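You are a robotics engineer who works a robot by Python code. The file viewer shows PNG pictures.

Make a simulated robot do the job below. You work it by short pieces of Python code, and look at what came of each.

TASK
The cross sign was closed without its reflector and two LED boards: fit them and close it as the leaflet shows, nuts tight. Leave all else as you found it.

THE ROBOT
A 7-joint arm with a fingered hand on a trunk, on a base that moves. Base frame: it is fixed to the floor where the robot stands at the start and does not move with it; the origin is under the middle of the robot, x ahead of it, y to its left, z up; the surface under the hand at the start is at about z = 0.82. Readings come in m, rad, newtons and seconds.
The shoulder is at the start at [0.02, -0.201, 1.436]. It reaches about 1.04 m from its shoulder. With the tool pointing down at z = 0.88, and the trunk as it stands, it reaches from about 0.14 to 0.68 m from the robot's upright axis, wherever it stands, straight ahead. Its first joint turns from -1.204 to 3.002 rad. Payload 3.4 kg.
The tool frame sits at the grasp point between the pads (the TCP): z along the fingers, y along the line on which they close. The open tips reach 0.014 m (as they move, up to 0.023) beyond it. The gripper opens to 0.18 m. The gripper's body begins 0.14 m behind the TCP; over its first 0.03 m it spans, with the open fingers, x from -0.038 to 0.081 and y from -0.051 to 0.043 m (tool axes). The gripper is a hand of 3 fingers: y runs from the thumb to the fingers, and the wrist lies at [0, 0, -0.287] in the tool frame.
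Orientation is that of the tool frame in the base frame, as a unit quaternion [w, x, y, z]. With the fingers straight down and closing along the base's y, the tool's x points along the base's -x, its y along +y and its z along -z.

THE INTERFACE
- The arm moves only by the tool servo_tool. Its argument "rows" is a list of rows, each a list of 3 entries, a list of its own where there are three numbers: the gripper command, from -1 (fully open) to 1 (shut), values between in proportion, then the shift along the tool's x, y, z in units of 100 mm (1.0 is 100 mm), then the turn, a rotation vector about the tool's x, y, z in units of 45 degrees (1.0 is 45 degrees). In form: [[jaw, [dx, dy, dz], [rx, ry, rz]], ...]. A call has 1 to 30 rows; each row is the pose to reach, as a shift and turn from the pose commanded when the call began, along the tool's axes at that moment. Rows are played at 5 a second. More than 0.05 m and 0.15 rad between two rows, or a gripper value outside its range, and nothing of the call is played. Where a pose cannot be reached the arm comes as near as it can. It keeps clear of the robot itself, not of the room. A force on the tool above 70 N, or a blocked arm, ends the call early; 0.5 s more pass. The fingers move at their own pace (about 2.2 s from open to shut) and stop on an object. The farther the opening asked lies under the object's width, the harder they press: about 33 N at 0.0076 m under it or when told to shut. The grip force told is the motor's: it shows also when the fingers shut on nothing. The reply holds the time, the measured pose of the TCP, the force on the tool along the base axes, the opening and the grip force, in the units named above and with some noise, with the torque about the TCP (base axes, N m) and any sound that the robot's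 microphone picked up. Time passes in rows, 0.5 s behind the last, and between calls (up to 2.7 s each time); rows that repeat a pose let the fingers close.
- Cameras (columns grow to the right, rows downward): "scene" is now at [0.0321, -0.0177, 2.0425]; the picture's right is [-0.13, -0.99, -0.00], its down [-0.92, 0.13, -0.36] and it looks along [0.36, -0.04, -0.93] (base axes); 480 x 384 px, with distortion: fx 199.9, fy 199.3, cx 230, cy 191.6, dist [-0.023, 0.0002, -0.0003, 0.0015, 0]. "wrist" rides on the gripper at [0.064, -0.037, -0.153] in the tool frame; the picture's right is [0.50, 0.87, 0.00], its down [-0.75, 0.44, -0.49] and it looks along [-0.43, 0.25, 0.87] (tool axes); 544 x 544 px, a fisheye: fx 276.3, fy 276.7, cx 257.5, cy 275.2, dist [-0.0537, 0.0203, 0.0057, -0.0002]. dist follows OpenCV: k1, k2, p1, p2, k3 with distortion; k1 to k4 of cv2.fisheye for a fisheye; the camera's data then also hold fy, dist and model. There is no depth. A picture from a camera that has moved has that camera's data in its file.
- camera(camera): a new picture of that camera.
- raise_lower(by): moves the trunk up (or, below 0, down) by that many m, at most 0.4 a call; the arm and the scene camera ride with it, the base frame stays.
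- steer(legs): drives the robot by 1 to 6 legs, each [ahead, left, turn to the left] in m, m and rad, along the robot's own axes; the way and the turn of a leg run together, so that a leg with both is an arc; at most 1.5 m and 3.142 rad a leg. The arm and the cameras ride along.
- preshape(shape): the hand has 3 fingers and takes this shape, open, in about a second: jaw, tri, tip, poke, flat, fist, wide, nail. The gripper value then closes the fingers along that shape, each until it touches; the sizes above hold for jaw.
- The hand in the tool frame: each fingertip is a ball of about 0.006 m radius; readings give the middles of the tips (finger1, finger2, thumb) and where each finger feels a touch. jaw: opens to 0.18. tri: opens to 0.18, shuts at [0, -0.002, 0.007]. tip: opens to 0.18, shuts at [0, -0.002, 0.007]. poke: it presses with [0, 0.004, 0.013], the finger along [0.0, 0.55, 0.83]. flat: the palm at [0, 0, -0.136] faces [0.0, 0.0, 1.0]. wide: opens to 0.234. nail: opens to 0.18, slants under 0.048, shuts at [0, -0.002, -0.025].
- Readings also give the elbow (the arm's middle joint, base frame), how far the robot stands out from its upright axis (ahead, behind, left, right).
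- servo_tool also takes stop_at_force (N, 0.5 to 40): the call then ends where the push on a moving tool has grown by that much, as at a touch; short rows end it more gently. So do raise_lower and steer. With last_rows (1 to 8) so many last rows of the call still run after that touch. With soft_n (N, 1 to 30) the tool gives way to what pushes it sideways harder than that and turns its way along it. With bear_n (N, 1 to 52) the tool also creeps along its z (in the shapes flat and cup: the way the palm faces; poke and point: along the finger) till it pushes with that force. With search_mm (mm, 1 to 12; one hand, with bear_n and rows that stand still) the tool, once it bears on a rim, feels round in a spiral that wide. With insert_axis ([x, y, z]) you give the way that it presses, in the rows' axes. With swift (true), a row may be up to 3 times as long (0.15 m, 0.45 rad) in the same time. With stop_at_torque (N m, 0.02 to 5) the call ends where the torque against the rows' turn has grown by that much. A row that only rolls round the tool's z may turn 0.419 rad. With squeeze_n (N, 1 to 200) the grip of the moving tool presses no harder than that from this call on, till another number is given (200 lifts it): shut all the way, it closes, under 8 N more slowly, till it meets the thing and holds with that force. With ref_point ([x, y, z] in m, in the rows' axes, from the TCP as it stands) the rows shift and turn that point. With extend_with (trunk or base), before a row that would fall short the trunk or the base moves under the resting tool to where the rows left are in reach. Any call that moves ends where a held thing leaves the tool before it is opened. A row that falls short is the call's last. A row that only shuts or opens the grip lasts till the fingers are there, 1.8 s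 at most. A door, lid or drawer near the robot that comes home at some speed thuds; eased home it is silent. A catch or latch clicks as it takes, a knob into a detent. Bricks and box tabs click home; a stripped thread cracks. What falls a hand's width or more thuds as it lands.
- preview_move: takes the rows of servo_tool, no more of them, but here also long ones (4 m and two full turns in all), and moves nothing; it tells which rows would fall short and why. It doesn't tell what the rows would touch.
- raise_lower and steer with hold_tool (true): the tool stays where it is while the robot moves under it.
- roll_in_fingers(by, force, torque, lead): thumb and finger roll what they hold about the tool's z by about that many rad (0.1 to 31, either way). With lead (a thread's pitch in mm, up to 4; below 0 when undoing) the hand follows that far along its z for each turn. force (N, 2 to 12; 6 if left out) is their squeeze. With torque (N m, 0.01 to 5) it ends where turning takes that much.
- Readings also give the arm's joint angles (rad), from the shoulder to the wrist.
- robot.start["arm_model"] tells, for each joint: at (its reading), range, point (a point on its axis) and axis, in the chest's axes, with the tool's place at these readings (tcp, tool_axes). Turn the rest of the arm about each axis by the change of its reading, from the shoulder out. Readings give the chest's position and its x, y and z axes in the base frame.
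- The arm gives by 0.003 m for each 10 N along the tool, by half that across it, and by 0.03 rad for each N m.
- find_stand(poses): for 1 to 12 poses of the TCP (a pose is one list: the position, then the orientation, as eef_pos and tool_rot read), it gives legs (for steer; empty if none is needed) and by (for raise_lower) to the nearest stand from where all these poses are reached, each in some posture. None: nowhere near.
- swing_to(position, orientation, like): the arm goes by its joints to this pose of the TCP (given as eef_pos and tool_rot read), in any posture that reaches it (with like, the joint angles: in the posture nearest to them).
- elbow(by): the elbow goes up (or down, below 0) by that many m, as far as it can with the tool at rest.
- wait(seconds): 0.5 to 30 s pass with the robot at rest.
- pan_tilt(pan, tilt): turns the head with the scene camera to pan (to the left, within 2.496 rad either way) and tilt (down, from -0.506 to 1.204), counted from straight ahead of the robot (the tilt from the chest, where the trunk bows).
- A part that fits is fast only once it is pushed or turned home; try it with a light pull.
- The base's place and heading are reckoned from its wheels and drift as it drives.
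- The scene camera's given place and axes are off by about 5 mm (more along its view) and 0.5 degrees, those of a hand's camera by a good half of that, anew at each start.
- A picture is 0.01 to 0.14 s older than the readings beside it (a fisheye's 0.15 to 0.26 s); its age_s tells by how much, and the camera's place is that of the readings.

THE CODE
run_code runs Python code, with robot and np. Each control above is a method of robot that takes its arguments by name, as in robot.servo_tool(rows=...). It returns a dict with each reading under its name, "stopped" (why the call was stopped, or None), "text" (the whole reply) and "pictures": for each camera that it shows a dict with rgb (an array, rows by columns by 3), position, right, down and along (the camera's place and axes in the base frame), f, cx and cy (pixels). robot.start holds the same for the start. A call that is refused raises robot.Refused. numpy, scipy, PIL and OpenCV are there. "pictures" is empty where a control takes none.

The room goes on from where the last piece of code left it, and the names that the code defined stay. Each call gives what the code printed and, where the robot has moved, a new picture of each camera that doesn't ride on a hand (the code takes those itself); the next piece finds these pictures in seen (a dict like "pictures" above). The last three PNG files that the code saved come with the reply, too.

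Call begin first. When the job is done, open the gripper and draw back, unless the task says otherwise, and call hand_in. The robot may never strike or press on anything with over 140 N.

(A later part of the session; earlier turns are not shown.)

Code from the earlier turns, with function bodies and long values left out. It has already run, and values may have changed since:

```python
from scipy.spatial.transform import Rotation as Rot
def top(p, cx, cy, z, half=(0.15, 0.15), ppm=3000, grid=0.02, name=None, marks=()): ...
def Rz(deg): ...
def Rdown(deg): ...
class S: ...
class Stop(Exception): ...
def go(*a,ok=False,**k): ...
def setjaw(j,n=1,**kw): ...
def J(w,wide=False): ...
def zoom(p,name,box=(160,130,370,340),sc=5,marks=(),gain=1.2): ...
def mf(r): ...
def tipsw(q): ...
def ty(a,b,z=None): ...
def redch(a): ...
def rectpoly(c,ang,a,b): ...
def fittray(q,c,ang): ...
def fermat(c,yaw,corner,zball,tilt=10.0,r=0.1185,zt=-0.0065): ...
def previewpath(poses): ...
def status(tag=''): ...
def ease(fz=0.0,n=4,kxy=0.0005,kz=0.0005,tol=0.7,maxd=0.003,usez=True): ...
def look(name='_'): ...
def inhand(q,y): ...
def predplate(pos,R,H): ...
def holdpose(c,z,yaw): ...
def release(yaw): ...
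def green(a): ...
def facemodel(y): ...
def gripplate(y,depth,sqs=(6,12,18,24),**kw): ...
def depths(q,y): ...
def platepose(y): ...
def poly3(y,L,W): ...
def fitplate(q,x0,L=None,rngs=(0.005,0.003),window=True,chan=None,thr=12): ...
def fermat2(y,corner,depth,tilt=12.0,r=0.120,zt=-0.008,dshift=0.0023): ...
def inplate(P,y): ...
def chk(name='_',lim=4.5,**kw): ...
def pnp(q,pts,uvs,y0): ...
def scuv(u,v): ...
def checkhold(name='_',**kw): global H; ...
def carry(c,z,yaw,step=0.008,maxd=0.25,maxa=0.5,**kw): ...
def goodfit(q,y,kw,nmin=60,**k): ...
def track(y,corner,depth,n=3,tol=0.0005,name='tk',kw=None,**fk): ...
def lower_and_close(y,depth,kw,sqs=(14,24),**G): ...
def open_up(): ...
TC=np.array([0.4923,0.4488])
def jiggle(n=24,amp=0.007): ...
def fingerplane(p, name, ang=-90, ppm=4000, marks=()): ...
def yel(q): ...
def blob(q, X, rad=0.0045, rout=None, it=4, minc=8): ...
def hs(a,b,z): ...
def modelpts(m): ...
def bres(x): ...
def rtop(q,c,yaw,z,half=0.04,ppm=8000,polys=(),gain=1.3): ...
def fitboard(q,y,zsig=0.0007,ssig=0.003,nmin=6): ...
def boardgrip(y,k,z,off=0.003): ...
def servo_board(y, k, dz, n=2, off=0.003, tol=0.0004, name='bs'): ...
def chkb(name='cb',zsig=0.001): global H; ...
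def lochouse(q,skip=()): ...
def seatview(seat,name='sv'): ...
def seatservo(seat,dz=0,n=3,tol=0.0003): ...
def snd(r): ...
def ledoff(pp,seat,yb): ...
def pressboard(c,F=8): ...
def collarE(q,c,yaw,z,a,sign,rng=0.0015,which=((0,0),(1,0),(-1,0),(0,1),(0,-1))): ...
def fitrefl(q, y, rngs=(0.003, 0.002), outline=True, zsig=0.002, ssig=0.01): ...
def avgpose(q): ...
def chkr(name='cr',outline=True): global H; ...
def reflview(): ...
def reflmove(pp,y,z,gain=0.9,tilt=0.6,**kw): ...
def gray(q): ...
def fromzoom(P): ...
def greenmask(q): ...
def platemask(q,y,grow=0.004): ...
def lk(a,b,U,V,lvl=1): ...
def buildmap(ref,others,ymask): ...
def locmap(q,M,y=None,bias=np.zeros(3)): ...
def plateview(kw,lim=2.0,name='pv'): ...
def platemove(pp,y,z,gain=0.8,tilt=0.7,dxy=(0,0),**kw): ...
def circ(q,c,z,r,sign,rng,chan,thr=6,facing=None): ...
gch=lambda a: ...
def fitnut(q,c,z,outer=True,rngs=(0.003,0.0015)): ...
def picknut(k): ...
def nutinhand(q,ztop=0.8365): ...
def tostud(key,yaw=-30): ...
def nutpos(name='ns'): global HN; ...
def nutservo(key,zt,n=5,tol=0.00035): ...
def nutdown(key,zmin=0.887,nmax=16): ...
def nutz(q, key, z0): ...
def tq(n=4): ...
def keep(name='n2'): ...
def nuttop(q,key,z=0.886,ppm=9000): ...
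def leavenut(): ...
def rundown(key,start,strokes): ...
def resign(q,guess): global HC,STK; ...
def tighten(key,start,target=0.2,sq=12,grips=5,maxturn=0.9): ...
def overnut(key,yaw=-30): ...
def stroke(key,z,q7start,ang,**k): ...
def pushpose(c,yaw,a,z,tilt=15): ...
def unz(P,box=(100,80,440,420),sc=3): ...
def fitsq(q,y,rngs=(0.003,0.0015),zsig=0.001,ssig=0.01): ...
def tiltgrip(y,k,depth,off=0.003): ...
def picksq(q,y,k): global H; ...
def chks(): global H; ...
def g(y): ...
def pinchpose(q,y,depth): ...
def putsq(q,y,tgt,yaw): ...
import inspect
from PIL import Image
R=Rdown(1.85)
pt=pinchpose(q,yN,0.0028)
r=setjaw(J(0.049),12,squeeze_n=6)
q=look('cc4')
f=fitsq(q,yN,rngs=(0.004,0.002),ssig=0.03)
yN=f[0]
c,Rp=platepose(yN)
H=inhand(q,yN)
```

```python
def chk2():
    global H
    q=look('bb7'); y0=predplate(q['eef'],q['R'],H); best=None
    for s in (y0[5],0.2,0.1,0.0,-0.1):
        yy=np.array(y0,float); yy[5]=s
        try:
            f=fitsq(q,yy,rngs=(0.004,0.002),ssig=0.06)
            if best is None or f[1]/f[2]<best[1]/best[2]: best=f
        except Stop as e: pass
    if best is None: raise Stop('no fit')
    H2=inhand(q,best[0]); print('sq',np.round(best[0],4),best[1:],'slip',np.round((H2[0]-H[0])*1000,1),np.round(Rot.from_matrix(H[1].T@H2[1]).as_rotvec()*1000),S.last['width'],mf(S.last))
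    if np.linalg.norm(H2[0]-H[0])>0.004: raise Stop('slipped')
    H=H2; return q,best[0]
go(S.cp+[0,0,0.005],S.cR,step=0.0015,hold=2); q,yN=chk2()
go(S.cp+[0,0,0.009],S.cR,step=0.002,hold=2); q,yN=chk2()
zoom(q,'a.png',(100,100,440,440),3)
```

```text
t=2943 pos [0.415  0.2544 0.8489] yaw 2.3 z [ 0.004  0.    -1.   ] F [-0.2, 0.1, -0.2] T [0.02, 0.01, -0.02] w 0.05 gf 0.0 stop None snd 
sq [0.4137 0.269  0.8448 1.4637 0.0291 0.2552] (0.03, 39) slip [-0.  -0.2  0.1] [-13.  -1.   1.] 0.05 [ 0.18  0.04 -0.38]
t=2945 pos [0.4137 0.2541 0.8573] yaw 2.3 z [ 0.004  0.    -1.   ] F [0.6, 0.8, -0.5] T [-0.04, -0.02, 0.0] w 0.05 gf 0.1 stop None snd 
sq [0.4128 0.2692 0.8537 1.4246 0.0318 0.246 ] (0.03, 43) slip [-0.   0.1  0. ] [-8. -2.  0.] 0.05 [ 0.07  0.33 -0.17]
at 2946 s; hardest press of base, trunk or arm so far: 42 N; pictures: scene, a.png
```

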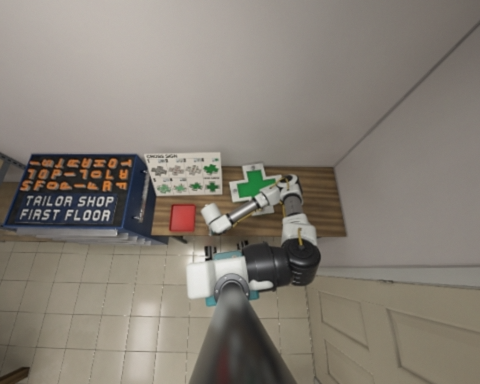

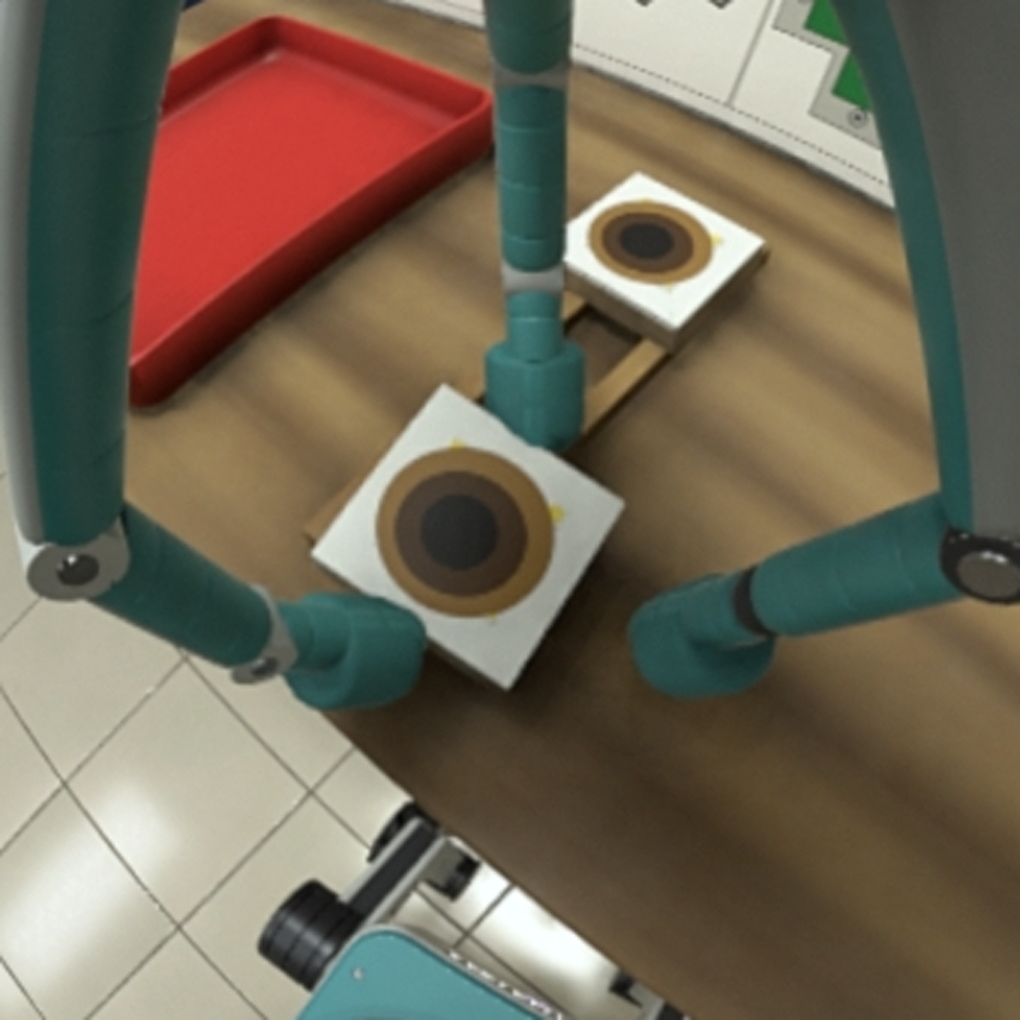

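```python
c,Rp=platepose(yN); n=Rp[:,2]; ax=np.cross(n,[0,0,1.]); dR=Rot.from_rotvec(ax/np.linalg.norm(ax)*np.arcsin(np.linalg.norm(ax))).as_matrix()
pn=c+dR@(q['eef']-c)
go(S.cp+pn-q['eef'],dR@S.cR,step=0.003,rstep=0.03,hold=2,stop_at_force=2.5); q,yN=chk2()
tgt=(0.437,0.292); dy=(-7.7-yN[3]); dR=Rz(dy); c=yN[:3]; pn=np.r_[tgt,c[2]]+dR@(q['eef']-c)
go(S.cp+pn-q['eef'],dR@S.cR,step=0.004,rstep=0.03,hold=2,stop_at_force=2.5); q,yN=chk2()
zoom(q,'a.png',(100,100,440,440),3)
top(q,0.48,0.28,0.827,half=(0.11,0.08),ppm=5000,grid=0.02,name='b.png',marks=[(0.526,0.280),(0.437,0.292)])
```

```text
t=2948 pos [0.4134 0.2573 0.8608] yaw 2.0 z [-0.025 -0.241 -0.97 ] F [-0.4, 0.4, -0.5] T [0.0, 0.02, 0.0] w 0.0501 gf 0.1 stop None snd 
sq [ 0.4129  0.27    0.8537  1.6565 -0.0031 -0.0016] (0.03, 41) slip [-0.   0.1 -0.1] [1. 5. 0.] 0.0501 [ 0.08 -0.08 -0.73]
t=2951 pos [0.4363 0.2791 0.8624] yaw -7.3 z [-0.064 -0.233 -0.97 ] F [0.4, 0.9, -0.5] T [-0.03, -0.01, -0.01] w 0.0501 gf 0.0 stop None snd 
sq [ 0.4367  0.2926  0.8547 -7.6728 -0.0032 -0.0055] (0.03, 41) slip [-0.   0.1 -0. ] [-5. -2. -2.] 0.0501 [-0.03  0.03 -0.46]
at 2952 s; hardest press of base, trunk or arm so far: 42 N; pictures: scene, a.png, b.png
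```

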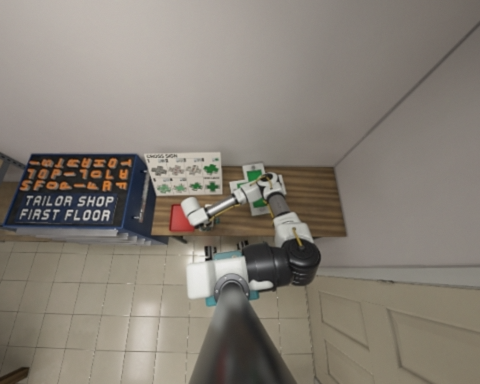

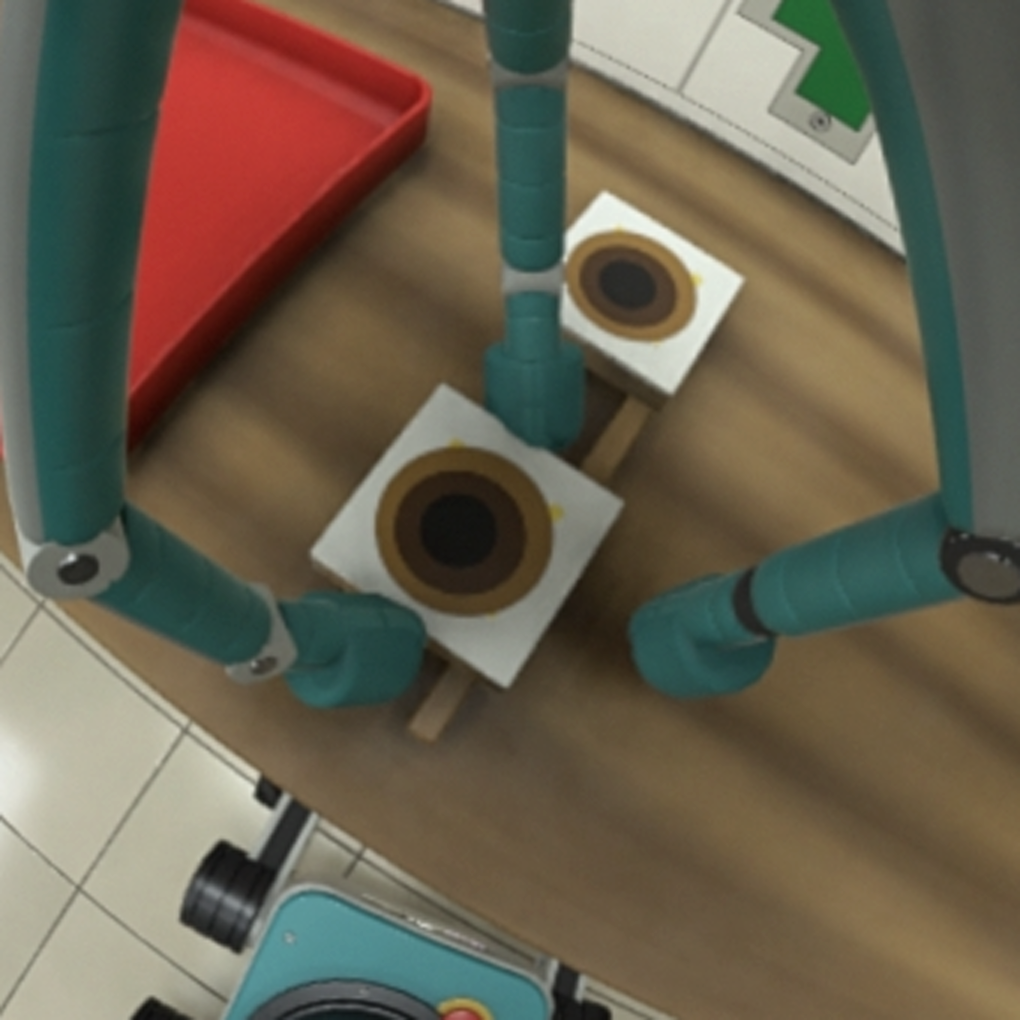

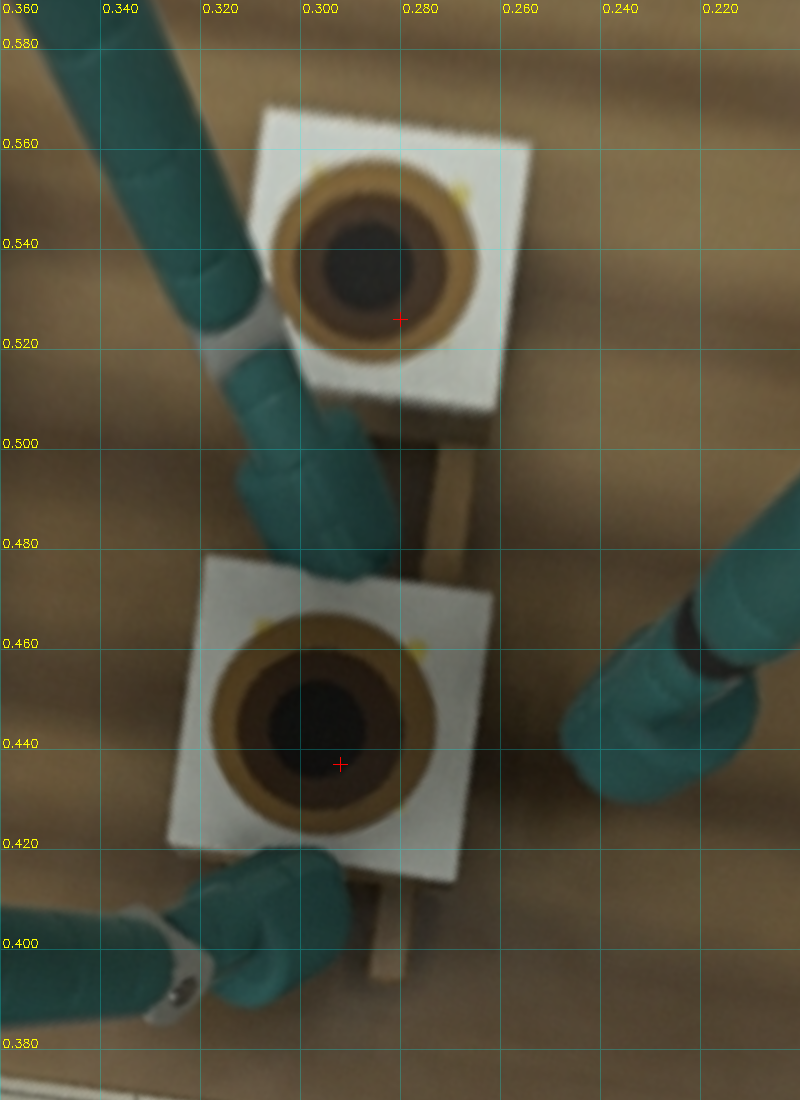

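```python
r=go(S.cp+np.r_[(np.array(tgt)-yN[:2])*0.8,0.8385-yN[2]],S.cR,step=0.001,hold=2,stop_at_force=2,ok=True)
q,yN=chk2(); print(S.last['text'][:400])
```

```text
t=2955 pos [0.4358 0.2788 0.8475] yaw -7.2 z [-0.064 -0.233 -0.97 ] F [-0.6, -1.4, 1.2] T [0.01, -0.04, -0.02] w 0.0502 gf 0.1 stop stopped in row 17: the force on the tool changed by as much as was asked; the commanded pose now lies on the row's line, as far along as the tool got snd 
sq [ 0.4368  0.2927  0.8399 -7.7689 -0.     -0.0075] (0.03, 41) slip [ 0.   0.3 -0.1] [-2. -4. -2.] 0.0502 [-0.31 -0.43  0.22]
clock: 2955.9
eef_pos: [0.4359, 0.2789, 0.8475]
tool_rot: [-0.025, 0.06, 0.991, -0.119]
force: [-0.7, -0.6, 0.8]
mean force: [-0.31, -0.43, 0.22]
ft_torque: [-0.01, -0.03, -0.03]
width: 0.0502
gripper_force: 0.1
shape: tip
fingertips: [[0.028, 0.0158, 0.0069], [-0.028, 0.0165, 0.0063], [-0.0001, -0.0307, 0.0069]]
touch: [[0.0255, 0.0164, 0.0074], [-0.0249, 0.0159, 0.0067], -]
joint angles: [0.998,
at 2956 s; hardest press of base, trunk or arm so far: 42 N; pictures: scene
```

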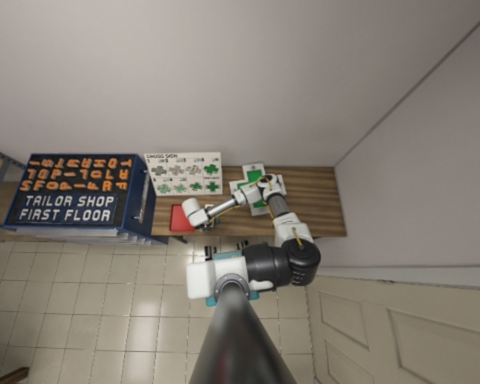

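```python
r=setjaw(J(0.066),6); print(r['width'],snd(r) if 0 else '')
q=look('cc5'); 
try: print(fitsq(q,yN,rngs=(0.005,0.002),ssig=0.05))
except Stop as e: print(e)
go(S.cp+[0,0,0.012],S.cR,step=0.002,stop_at_force=2.5)
go(S.cp+[0,0,0.035],S.cR,step=0.01,stop_at_force=4)
go(np.array([0.47,0.36,0.95]),Rdown(-7),step=0.02,rstep=0.06,hold=3,stop_at_force=5)
q=look('cc6')
for y0 in (yN,[0.5275,0.284,0.841,-7.7,0,0]):
    try: print(fitsq(q,y0,rngs=(0.005,0.002),ssig=0.05))
    except Stop as e: print(e)
Image.fromarray(np.ascontiguousarray(q['rgb'][::-1,::-1])).resize((1088,1088),Image.LANCZOS).save('a.png')
print(fittray(q,TC,-6.3))
```

```text
0.0629 
(array([ 0.43802715,  0.29425002,  0.84055128, -7.0571197 ,  0.00036098, -0.00351238]), 0.03, 41)
t=2961 pos [0.4367 0.2776 0.8609] yaw -7.2 z [-0.064 -0.233 -0.97 ] F [0.2, -0.1, 0.7] T [0.02, 0.01, -0.02] w 0.0658 gf 0.1 stop None snd 
t=2963 pos [0.4358 0.2783 0.8931] yaw -7.2 z [-0.064 -0.231 -0.971] F [0.4, -0.5, -0.4] T [-0.02, 0.0, -0.02] w 0.0658 gf 0.1 stop None snd 
t=2968 pos [0.4698 0.3593 0.9495] yaw -7.1 z [ 0.  0. -1.] F [0.1, 0.0, -0.5] T [0.01, -0.02, 0.01] w 0.0658 gf 0.0 stop None snd 
(array([ 0.43843396,  0.29546079,  0.84078239, -7.24742243,  0.02577979, -0.00904167]), 0.04, 60)
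few edges 17
(array([ 0.49077558,  0.45093317, -7.2473138 ]), np.float64(0.5040461597778708), 73)
at 2968 s; hardest press of base, trunk or arm so far: 42 N; pictures: scene, a.png
```

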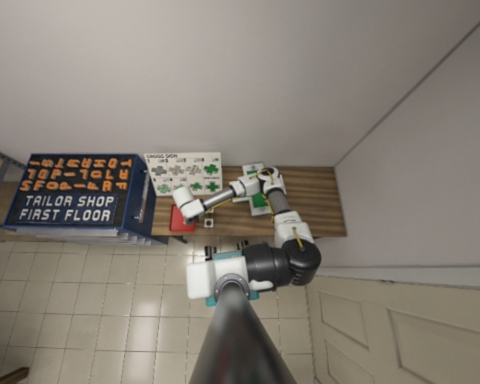

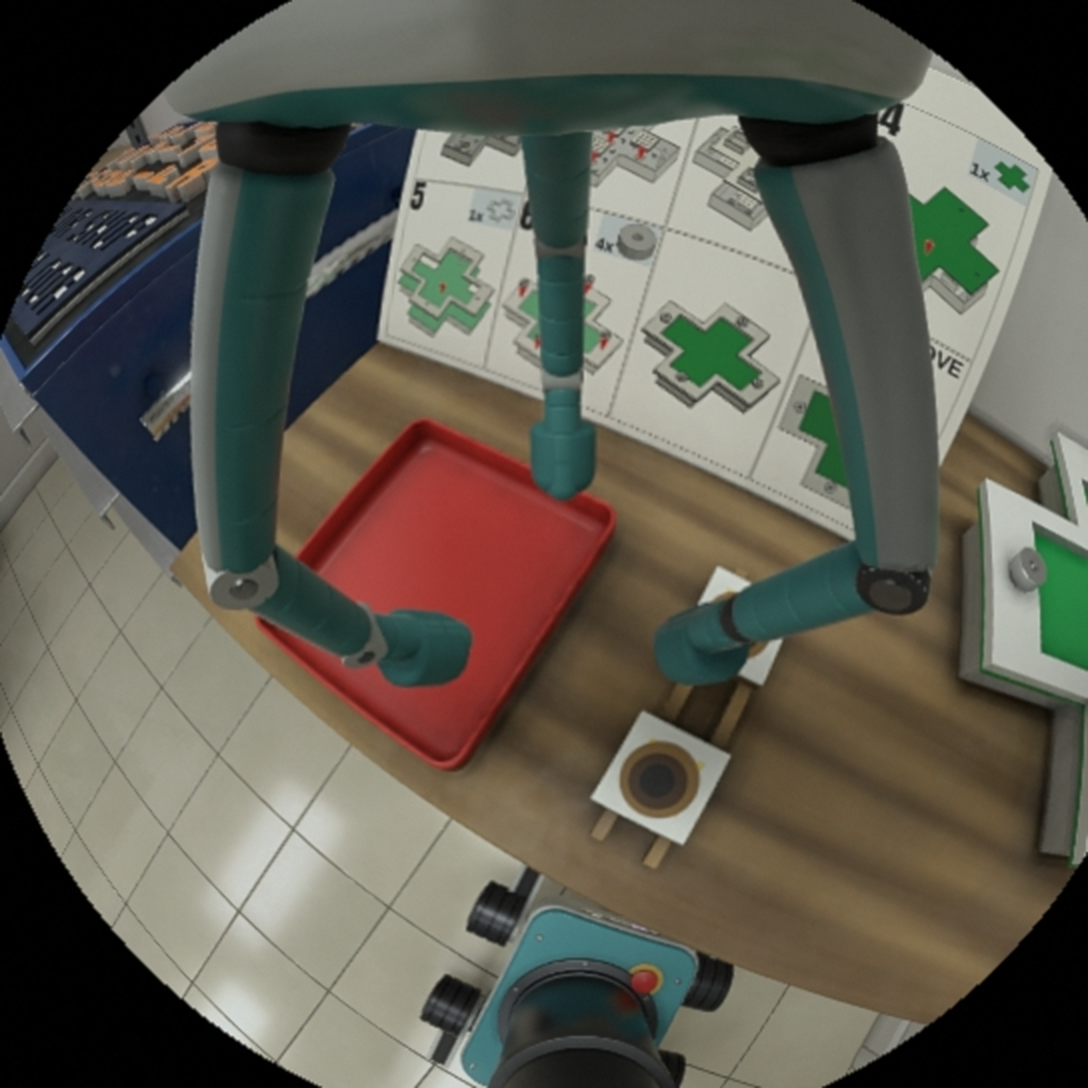

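```python
TC=np.array([0.4912,0.4503]); d=np.array([0.512,0.4435])-TC; L=np.linalg.norm(d); d/=L; print(d,L)
cpnt=TC-d*0.084/(d@Rz(-7)[:2,0]); p0=cpnt-d*0.032; print(cpnt,p0)
setjaw(J(0.016),4)
go(np.r_[p0,0.92],Rdown(-7),step=0.02,stop_at_force=5)
go(np.r_[p0,0.848],Rdown(-7),step=0.006,hold=2,stop_at_force=3)
q=look('cc7'); print(fittray(q,TC,-7)); print(np.round(tipsw(q),4))
Image.fromarray(np.ascontiguousarray(q['rgb'][::-1,::-1])).resize((1088,1088),Image.LANCZOS).save('a.png')
```

```text
[ 0.95049533 -0.31073886] 0.021883326986543866
[0.40983525 0.47690002] [0.3794194  0.48684366]
t=2978 pos [0.3816 0.488  0.9209] yaw -7.1 z [-0.    -0.002 -1.   ] F [0.3, -0.7, 0.4] T [-0.03, 0.0, 0.0] w 0.0164 gf 0.0 stop None snd 
t=2981 pos [0.3816 0.4868 0.8486] yaw -7.1 z [ 0.  0. -1.] F [0.6, -0.9, 0.1] T [-0.01, 0.02, 0.03] w 0.0164 gf 0.0 stop None snd 
(array([ 0.49136212,  0.44930283, -7.14672717]), np.float64(0.15874485898071528), 49)
[[0.3716 0.4949 0.8417]
 [0.3962 0.4918 0.842 ]
 [0.3809 0.4724 0.8414]]
at 2981 s; hardest press of base, trunk or arm so far: 42 N; pictures: scene, a.png
```

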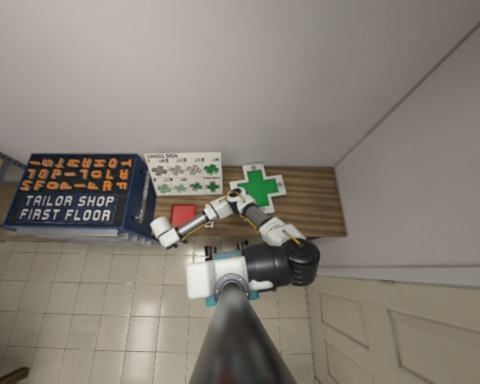

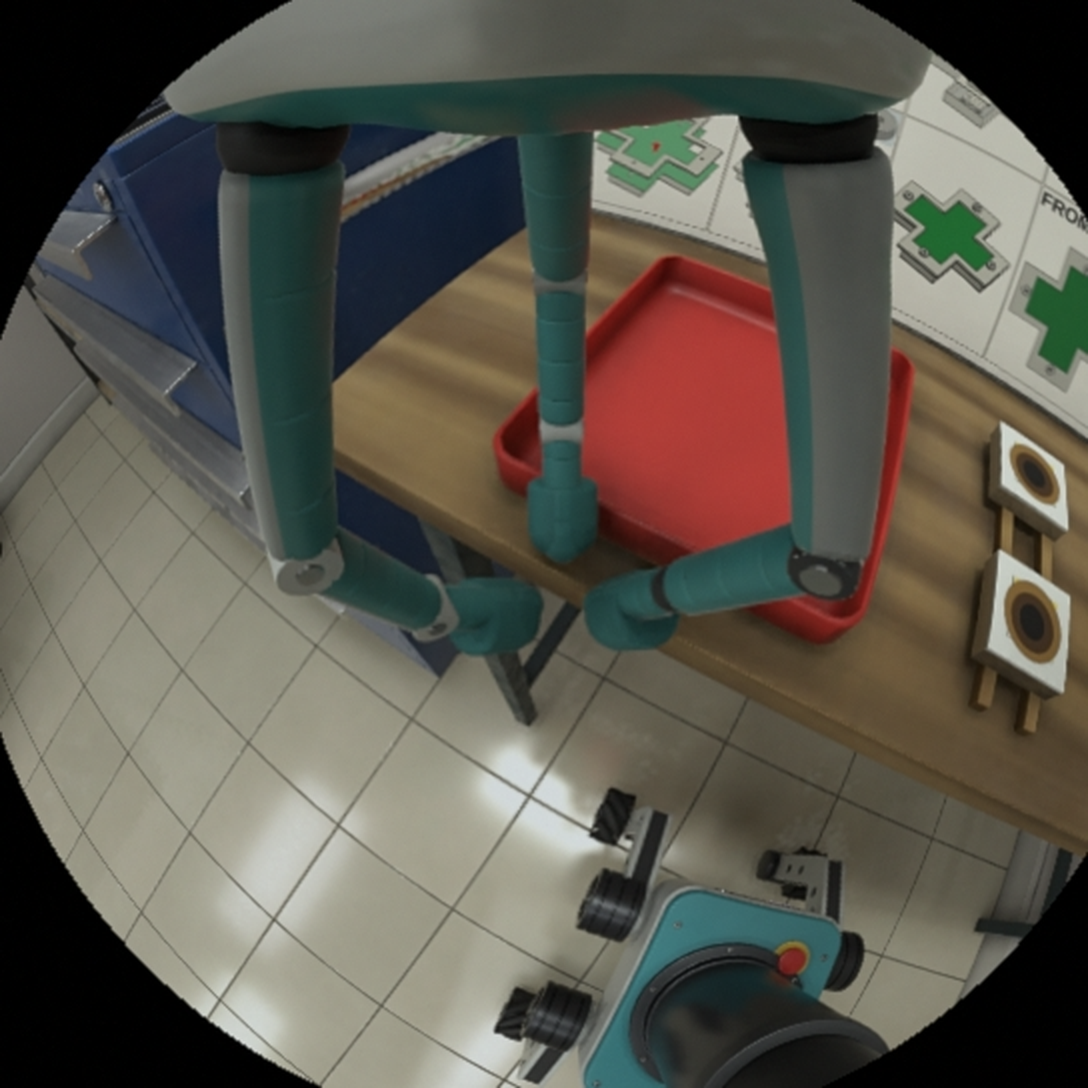

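```python
go(S.cp+[-0.002,-0.011,-0.003],S.cR,step=0.003,stop_at_force=3)
T0=np.array([0.512,0.4435]); ang=-7.1; TC=np.array([0.4914,0.4493])
for i in range(5):
    rem=(T0-TC)@d
    if rem<0.002: break
    st=min(0.012,rem)
    go(S.cp+np.r_[d*st,0],S.cR,step=0.002,hold=2,stop_at_force=6)
    q=look('cc8'); best=None
    for a in (0,0.5,1):
        f=fittray(q,TC+d*st*a,ang)
        if best is None or f[1]/f[2]<best[1]/best[2]: best=f
    print(best)
    if best[1]>0.6 or np.linalg.norm(best[0][:2]-TC)>0.016: raise Stop('tray fit')
    TC=best[0][:2]; ang=best[0][2]
Image.fromarray(np.ascontiguousarray(q['rgb'][::-1,::-1])).resize((1088,1088),Image.LANCZOS).save('a.png')
```

```text
t=2983 pos [0.3782 0.4749 0.8456] yaw -7.1 z [ 0.002 -0.    -1.   ] F [-0.7, 0.8, 0.7] T [0.02, -0.03, -0.02] w 0.0164 gf 0.0 stop None snd 
t=2985 pos [0.3903 0.4729 0.845 ] yaw -7.1 z [ 0.002 -0.    -1.   ] F [-0.6, 0.4, 1.3] T [-0.03, -0.02, 0.0] w 0.0153 gf 0.2 stop None snd 
(array([ 0.48875179,  0.45234036, -7.99476548]), np.float64(0.141959343036702), 27)
t=2987 pos [0.4026 0.4687 0.8451] yaw -7.1 z [ 0.  0. -1.] F [-0.7, 0.1, 0.1] T [0.02, -0.04, 0.0] w 0.0157 gf 0.1 stop None snd 
(array([ 0.50085033,  0.44747473, -8.89070452]), np.float64(0.15112975376688317), 28)
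t=2990 pos [0.4139 0.465  0.8455] yaw -7.1 z [ 0.002 -0.    -1.   ] F [-0.3, -0.4, 1.1] T [0.0, 0.01, -0.01] w 0.0164 gf 0.1 stop None snd 
(array([ 0.51184422,  0.44524467, -9.44718814]), np.float64(0.20797114771268665), 30)
at 2991 s; hardest press of base, trunk or arm so far: 42 N; pictures: scene, a.png
```

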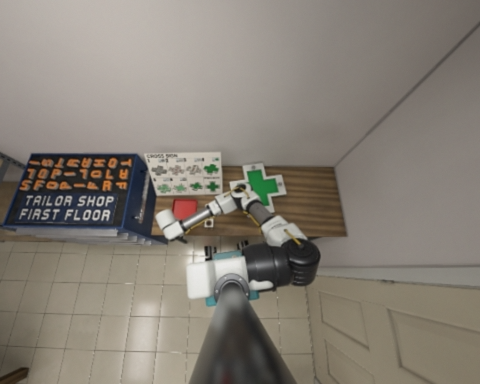

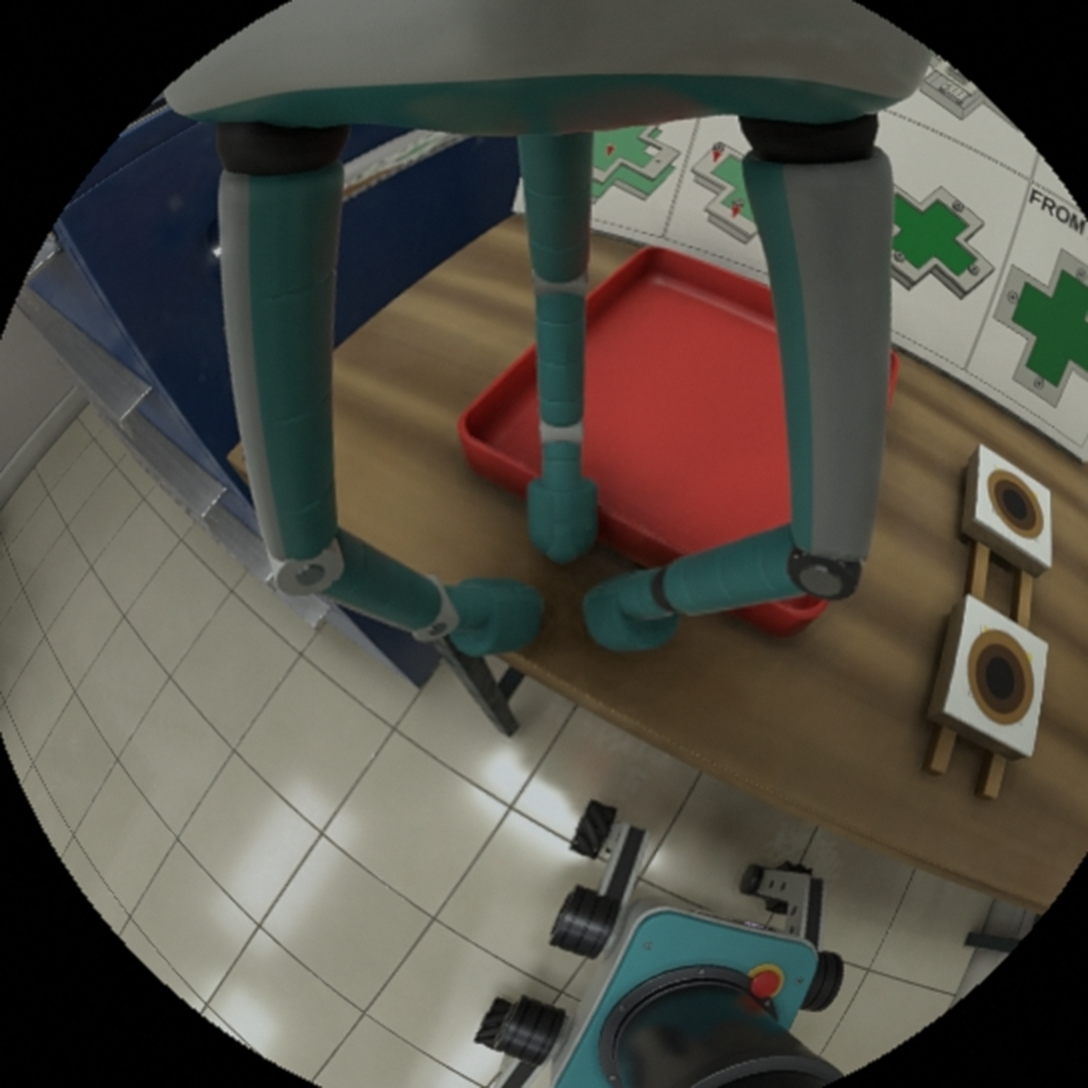

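```python
go(S.cp+np.r_[-d*0.018,0.0],S.cR,step=0.005,stop_at_force=4)
go(np.r_[S.cp[:2],0.98],S.cR,step=0.02,stop_at_force=5)
setjaw(-1,8)
q=look('cc9'); print(fittray(q,TC,ang))
Image.fromarray(np.ascontiguousarray(q['rgb'][::-1,::-1])).resize((1088,1088),Image.LANCZOS).save('a.png')
go(np.array([0.50,0.20,1.0]),Rdown(-7),step=0.03,stop_at_force=6)
print(S.last['elbow'])
go(np.array([0.56,0.04,1.0]),Rdown(-7),step=0.03,hold=3,stop_at_force=6)
print(S.last['elbow'])
q=look('cc10')
Image.fromarray(np.ascontiguousarray(q['rgb'][::-1,::-1])).resize((1088,1088),Image.LANCZOS).save('b.png')
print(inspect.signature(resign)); 
try: print(resign(q,(0.611,-0.0295,1.6)))
except Exception as e: print('ERR',e)
```

```text
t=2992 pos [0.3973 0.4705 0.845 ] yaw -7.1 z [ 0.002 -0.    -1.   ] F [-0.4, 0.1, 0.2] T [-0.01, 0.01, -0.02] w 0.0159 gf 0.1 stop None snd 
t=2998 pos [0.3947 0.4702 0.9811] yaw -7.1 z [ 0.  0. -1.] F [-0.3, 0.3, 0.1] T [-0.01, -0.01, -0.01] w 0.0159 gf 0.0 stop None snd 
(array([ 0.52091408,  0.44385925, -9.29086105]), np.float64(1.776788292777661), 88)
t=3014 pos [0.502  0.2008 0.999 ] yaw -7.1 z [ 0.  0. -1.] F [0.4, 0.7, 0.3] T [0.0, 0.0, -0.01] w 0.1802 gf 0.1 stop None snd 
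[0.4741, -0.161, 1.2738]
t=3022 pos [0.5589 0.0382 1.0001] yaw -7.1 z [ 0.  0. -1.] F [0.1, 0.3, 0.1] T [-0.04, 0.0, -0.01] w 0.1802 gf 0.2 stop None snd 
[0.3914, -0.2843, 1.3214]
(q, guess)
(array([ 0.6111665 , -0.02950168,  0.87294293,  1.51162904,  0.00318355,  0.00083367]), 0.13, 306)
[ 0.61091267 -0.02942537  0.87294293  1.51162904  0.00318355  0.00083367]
at 3022 s; hardest press of base, trunk or arm so far: 42 N; pictures: scene, a.png, b.png
```

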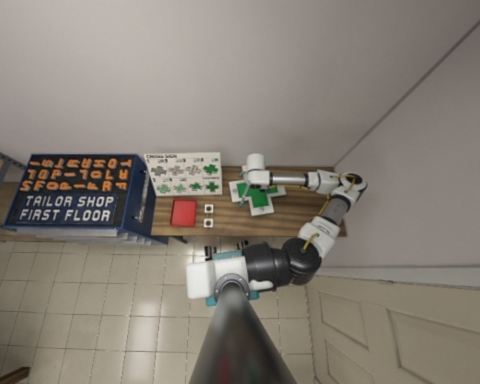

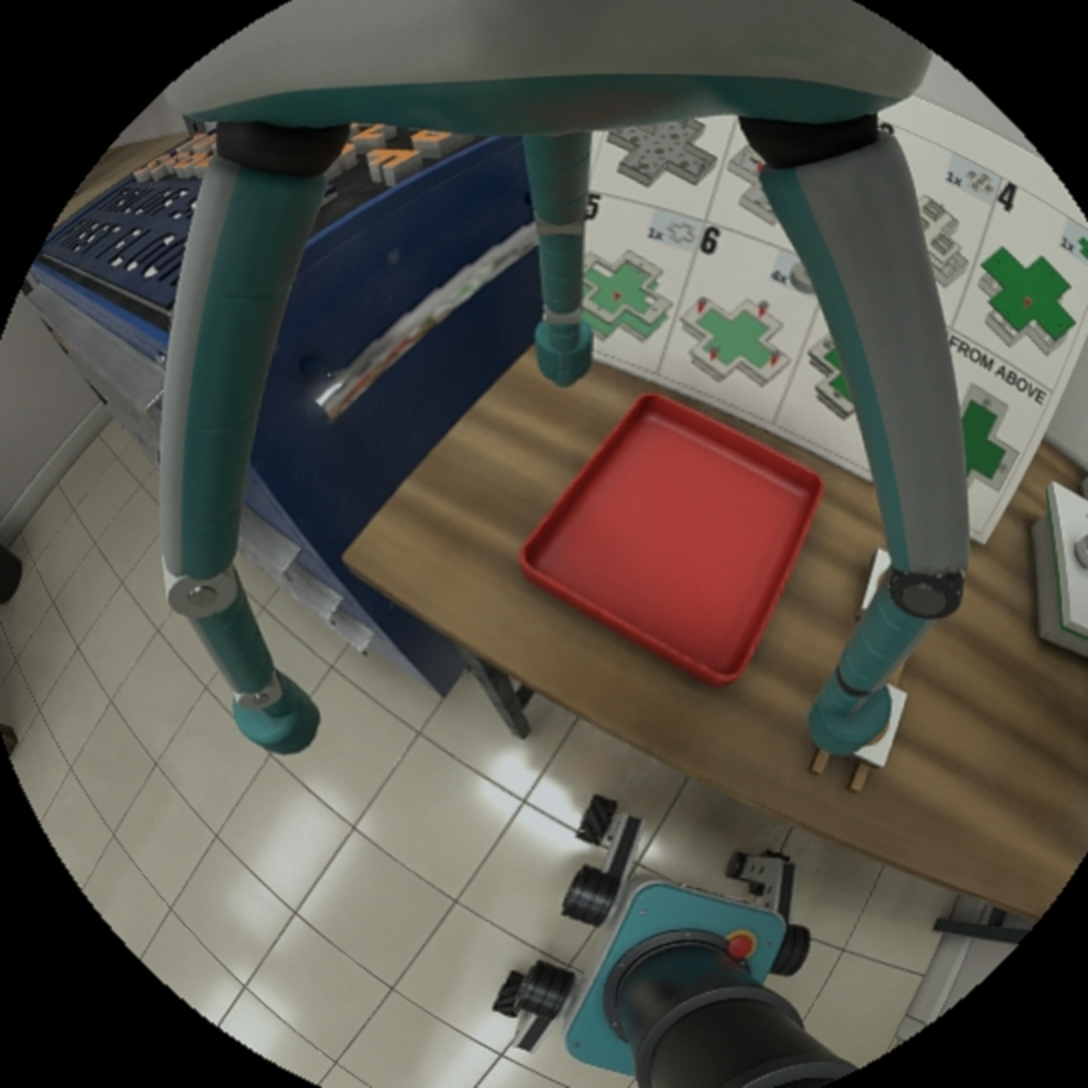

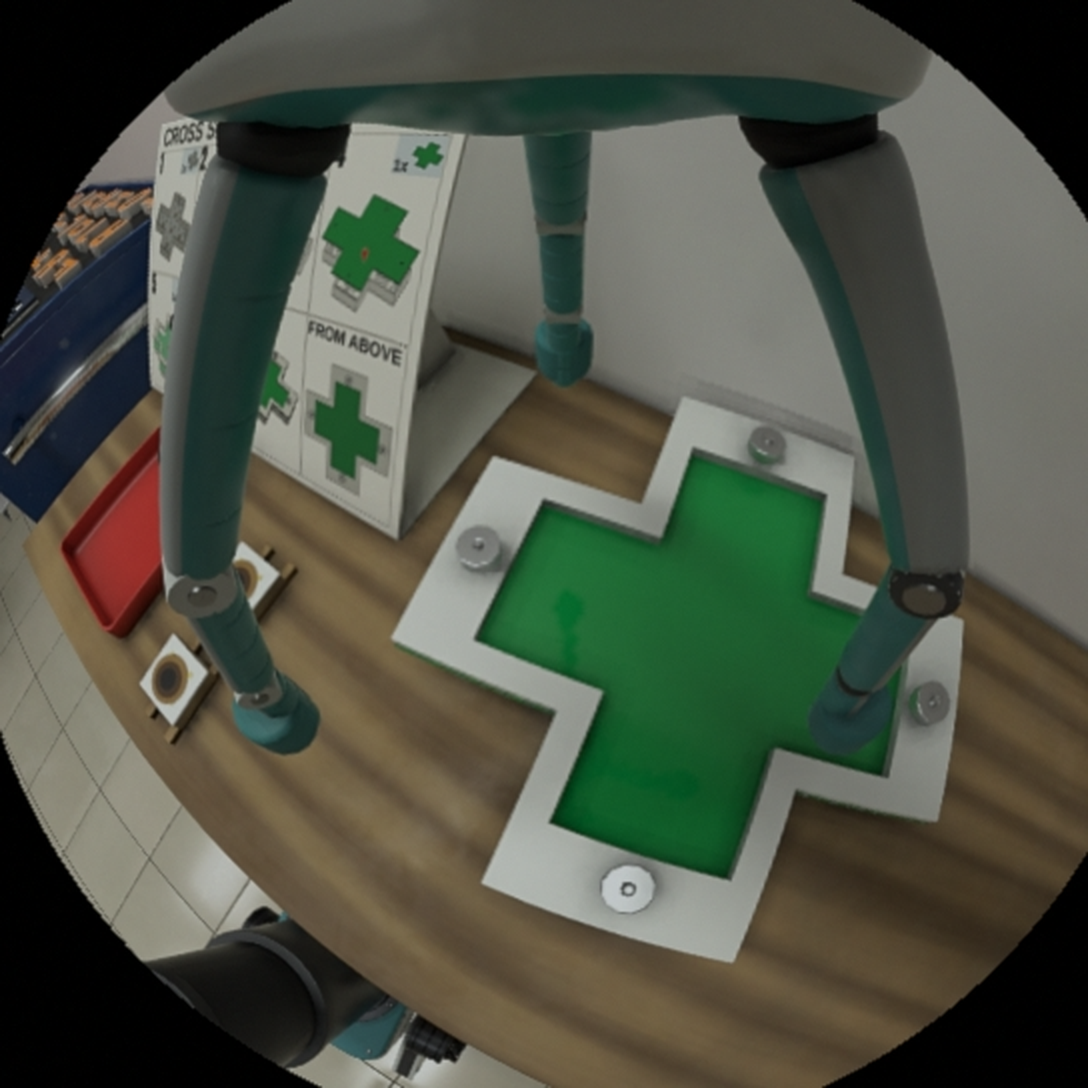

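```python
go(np.array([0.47,0.14,1.06]),Rdown(-7),step=0.03,hold=3,stop_at_force=6)
print(S.last['text'])
q=look('cc11')
top(q,0.58,0.20,0.845,half=(0.24,0.42),ppm=1500,grid=0.1,name='a.png',marks=[(0.512,0.4435),(0.526,0.280),(0.437,0.292)])
sc=robot.camera(camera='scene')['pictures']['scene']; s0=robot.start['pictures']['scene']
a=Image.fromarray(s0['rgb']).crop((100,90,380,260)).resize((1120,680),Image.LANCZOS)
b=Image.fromarray(sc['rgb']).crop((100,120,380,290)).resize((1120,680),Image.LANCZOS)
im=Image.new('RGB',(1120,1360)); im.paste(a,(0,0)); im.paste(b,(0,680)); im.save('b.png')
Image.fromarray(np.ascontiguousarray(q['rgb'][::-1,::-1])).resize((1088,1088),Image.LANCZOS).save('c.png')
```

```text
t=3028 pos [0.4878 0.118  1.0501] yaw -7.6 z [ 0.004 -0.    -1.   ] F [-0.2, -0.4, -0.5] T [0.01, 0.03, 0.01] w 0.1802 gf 0.1 stop None snd 
NOTE: ['out of reach, approached as far as the arm can: row 5 (row 5: joint 4, 6 at its end (1 is at the shoulder); short by 0.03 m and 0.0 rad)']
clock: 3027.6
eef_pos: [0.4878, 0.118, 1.0501]
tool_rot: [0.002, 0.066, 0.998, 0.0]
force: [-0.2, -0.4, -0.5]
ft_torque: [0.01, 0.03, 0.01]
width: 0.1802
gripper_force: 0.1
shape: tip
fingertips: [[0.0835, 0.0483, 0.0074], [-0.083, 0.0482, 0.0066], [-0.0007, -0.0958, 0.0076]]
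joint angles: [0.756, 0.665, -1.068, 2.512, 1.122, -2.014, 0.145]
elbow: [0.3905, -0.2063, 1.1982]
out of reach, approached as far as the arm can: row 5 (row 5: joint 4, 6 at its end (1 is at the shoulder); short by 0.03 m and 0.0 rad)
joints allow a turn about the tool's z of: [2.793, -3.142]
trunk travel left (down, up): [-0.526, 0.017]
robot x, y, heading: [0.1394, 0.2069, -0.003]
stands out: [0.445, 0.289, 0.269, 0.501]
chest position: [0.1423, 0.2039, 1.4218]
chest axes: [[1.0, 0.0016, -0.0024], [-0.0016, 1.0, 0.0036], [0.0024, -0.0036, 1.0]]
head pan, tilt: [-0.134, 1.201]
hardest press of base, trunk or arm so far: 42 N
stops so far: 4, the hardest at 75 N
at 3028 s; hardest press of base, trunk or arm so far: 42 N; pictures: scene, a.png, b.png, c.png
```

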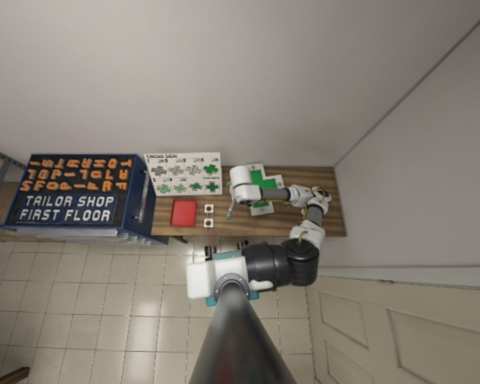

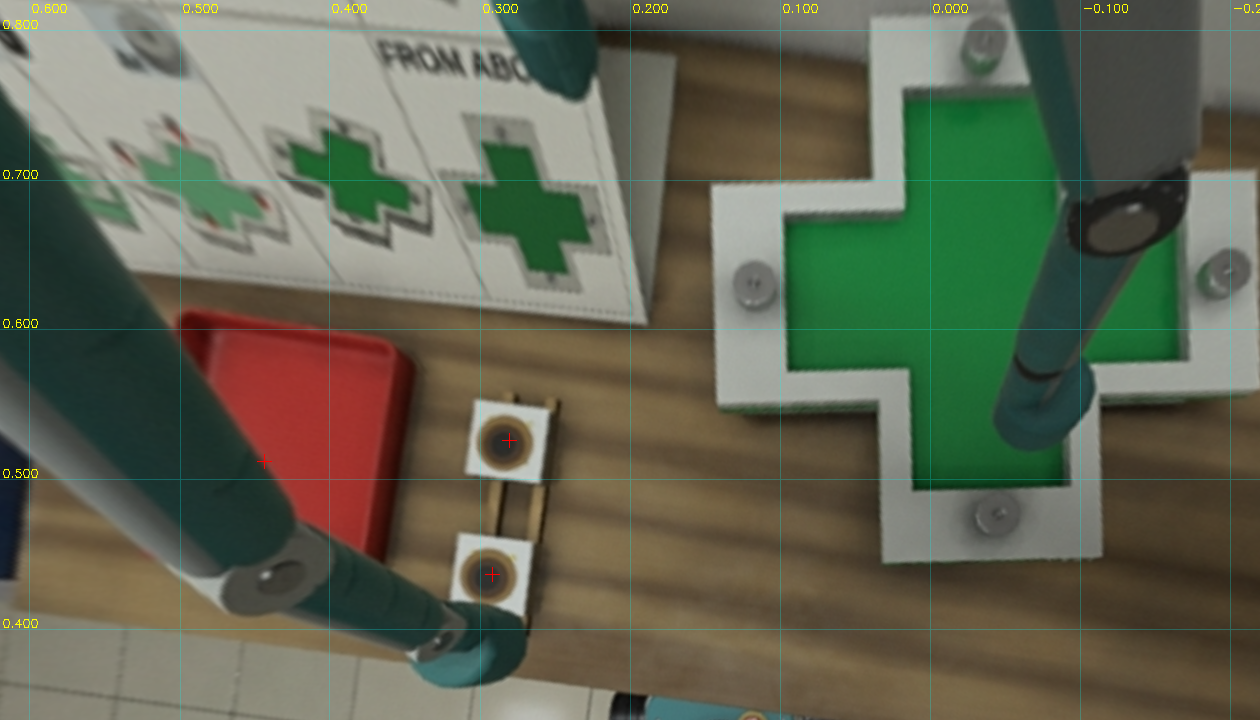

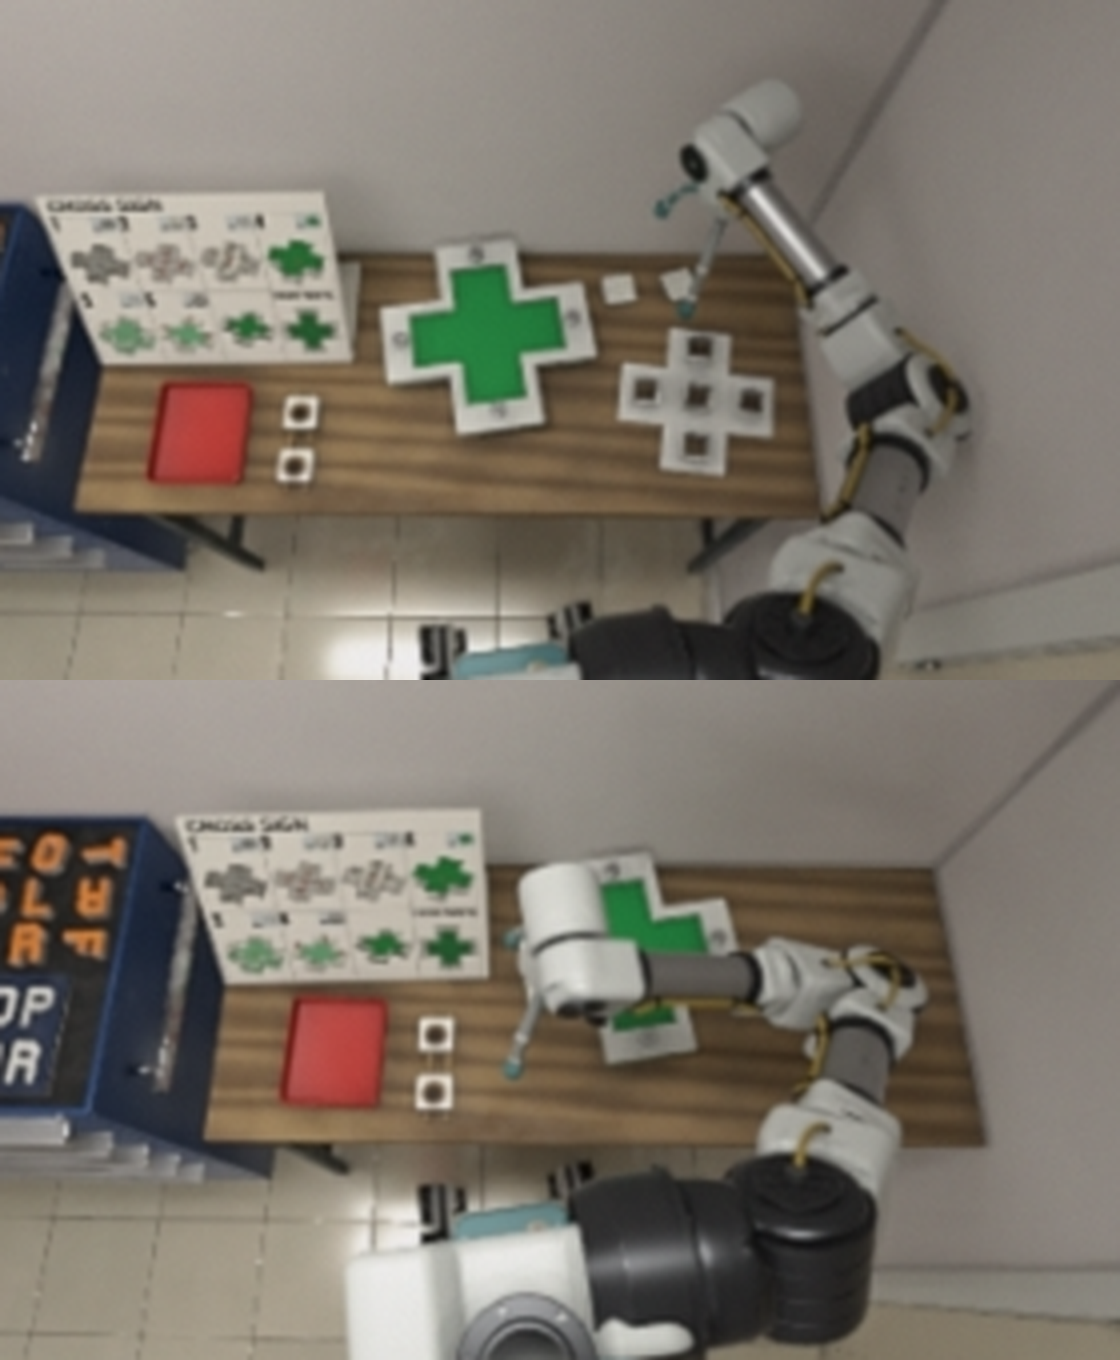

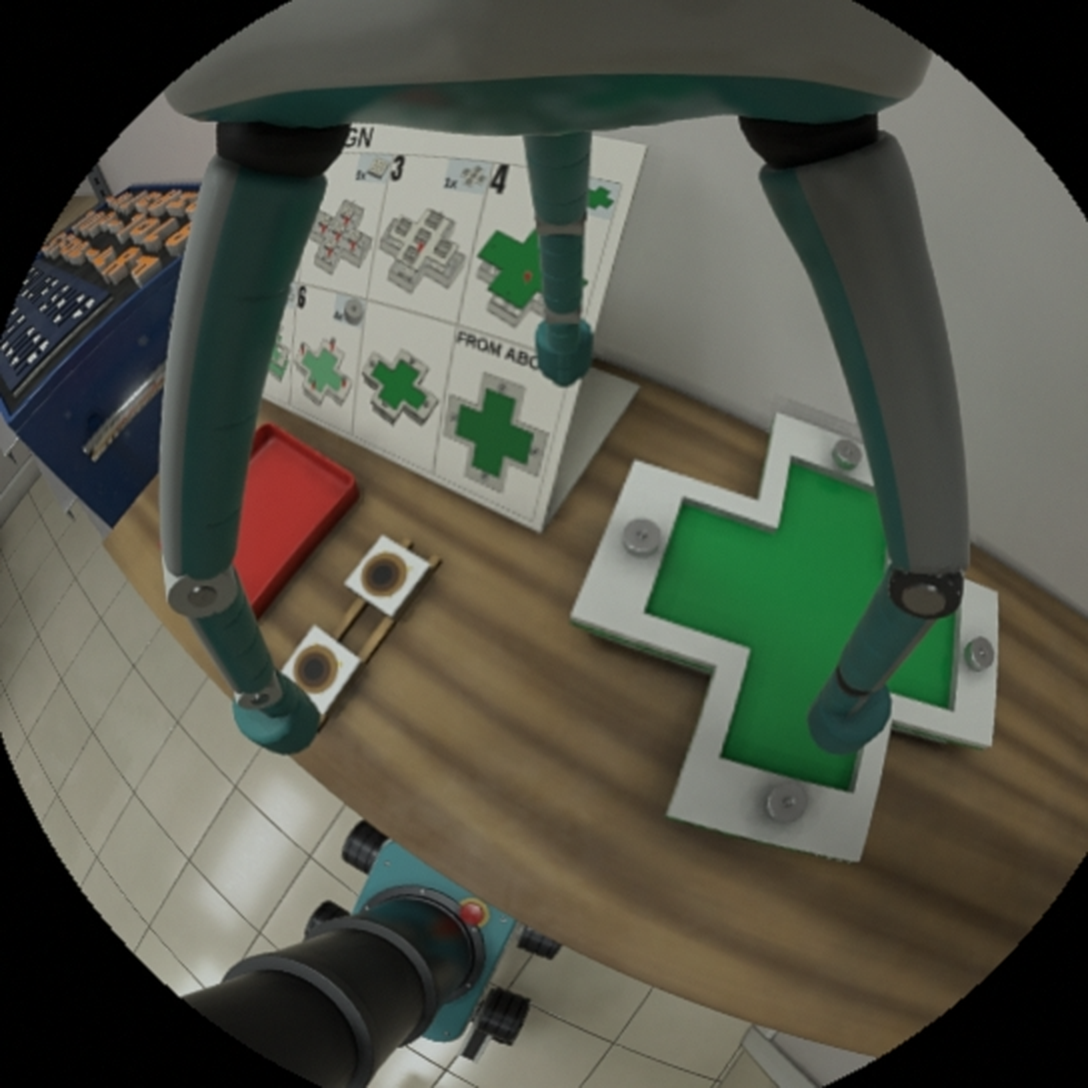

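Request:
hand_in()

```text
Handed in.
```

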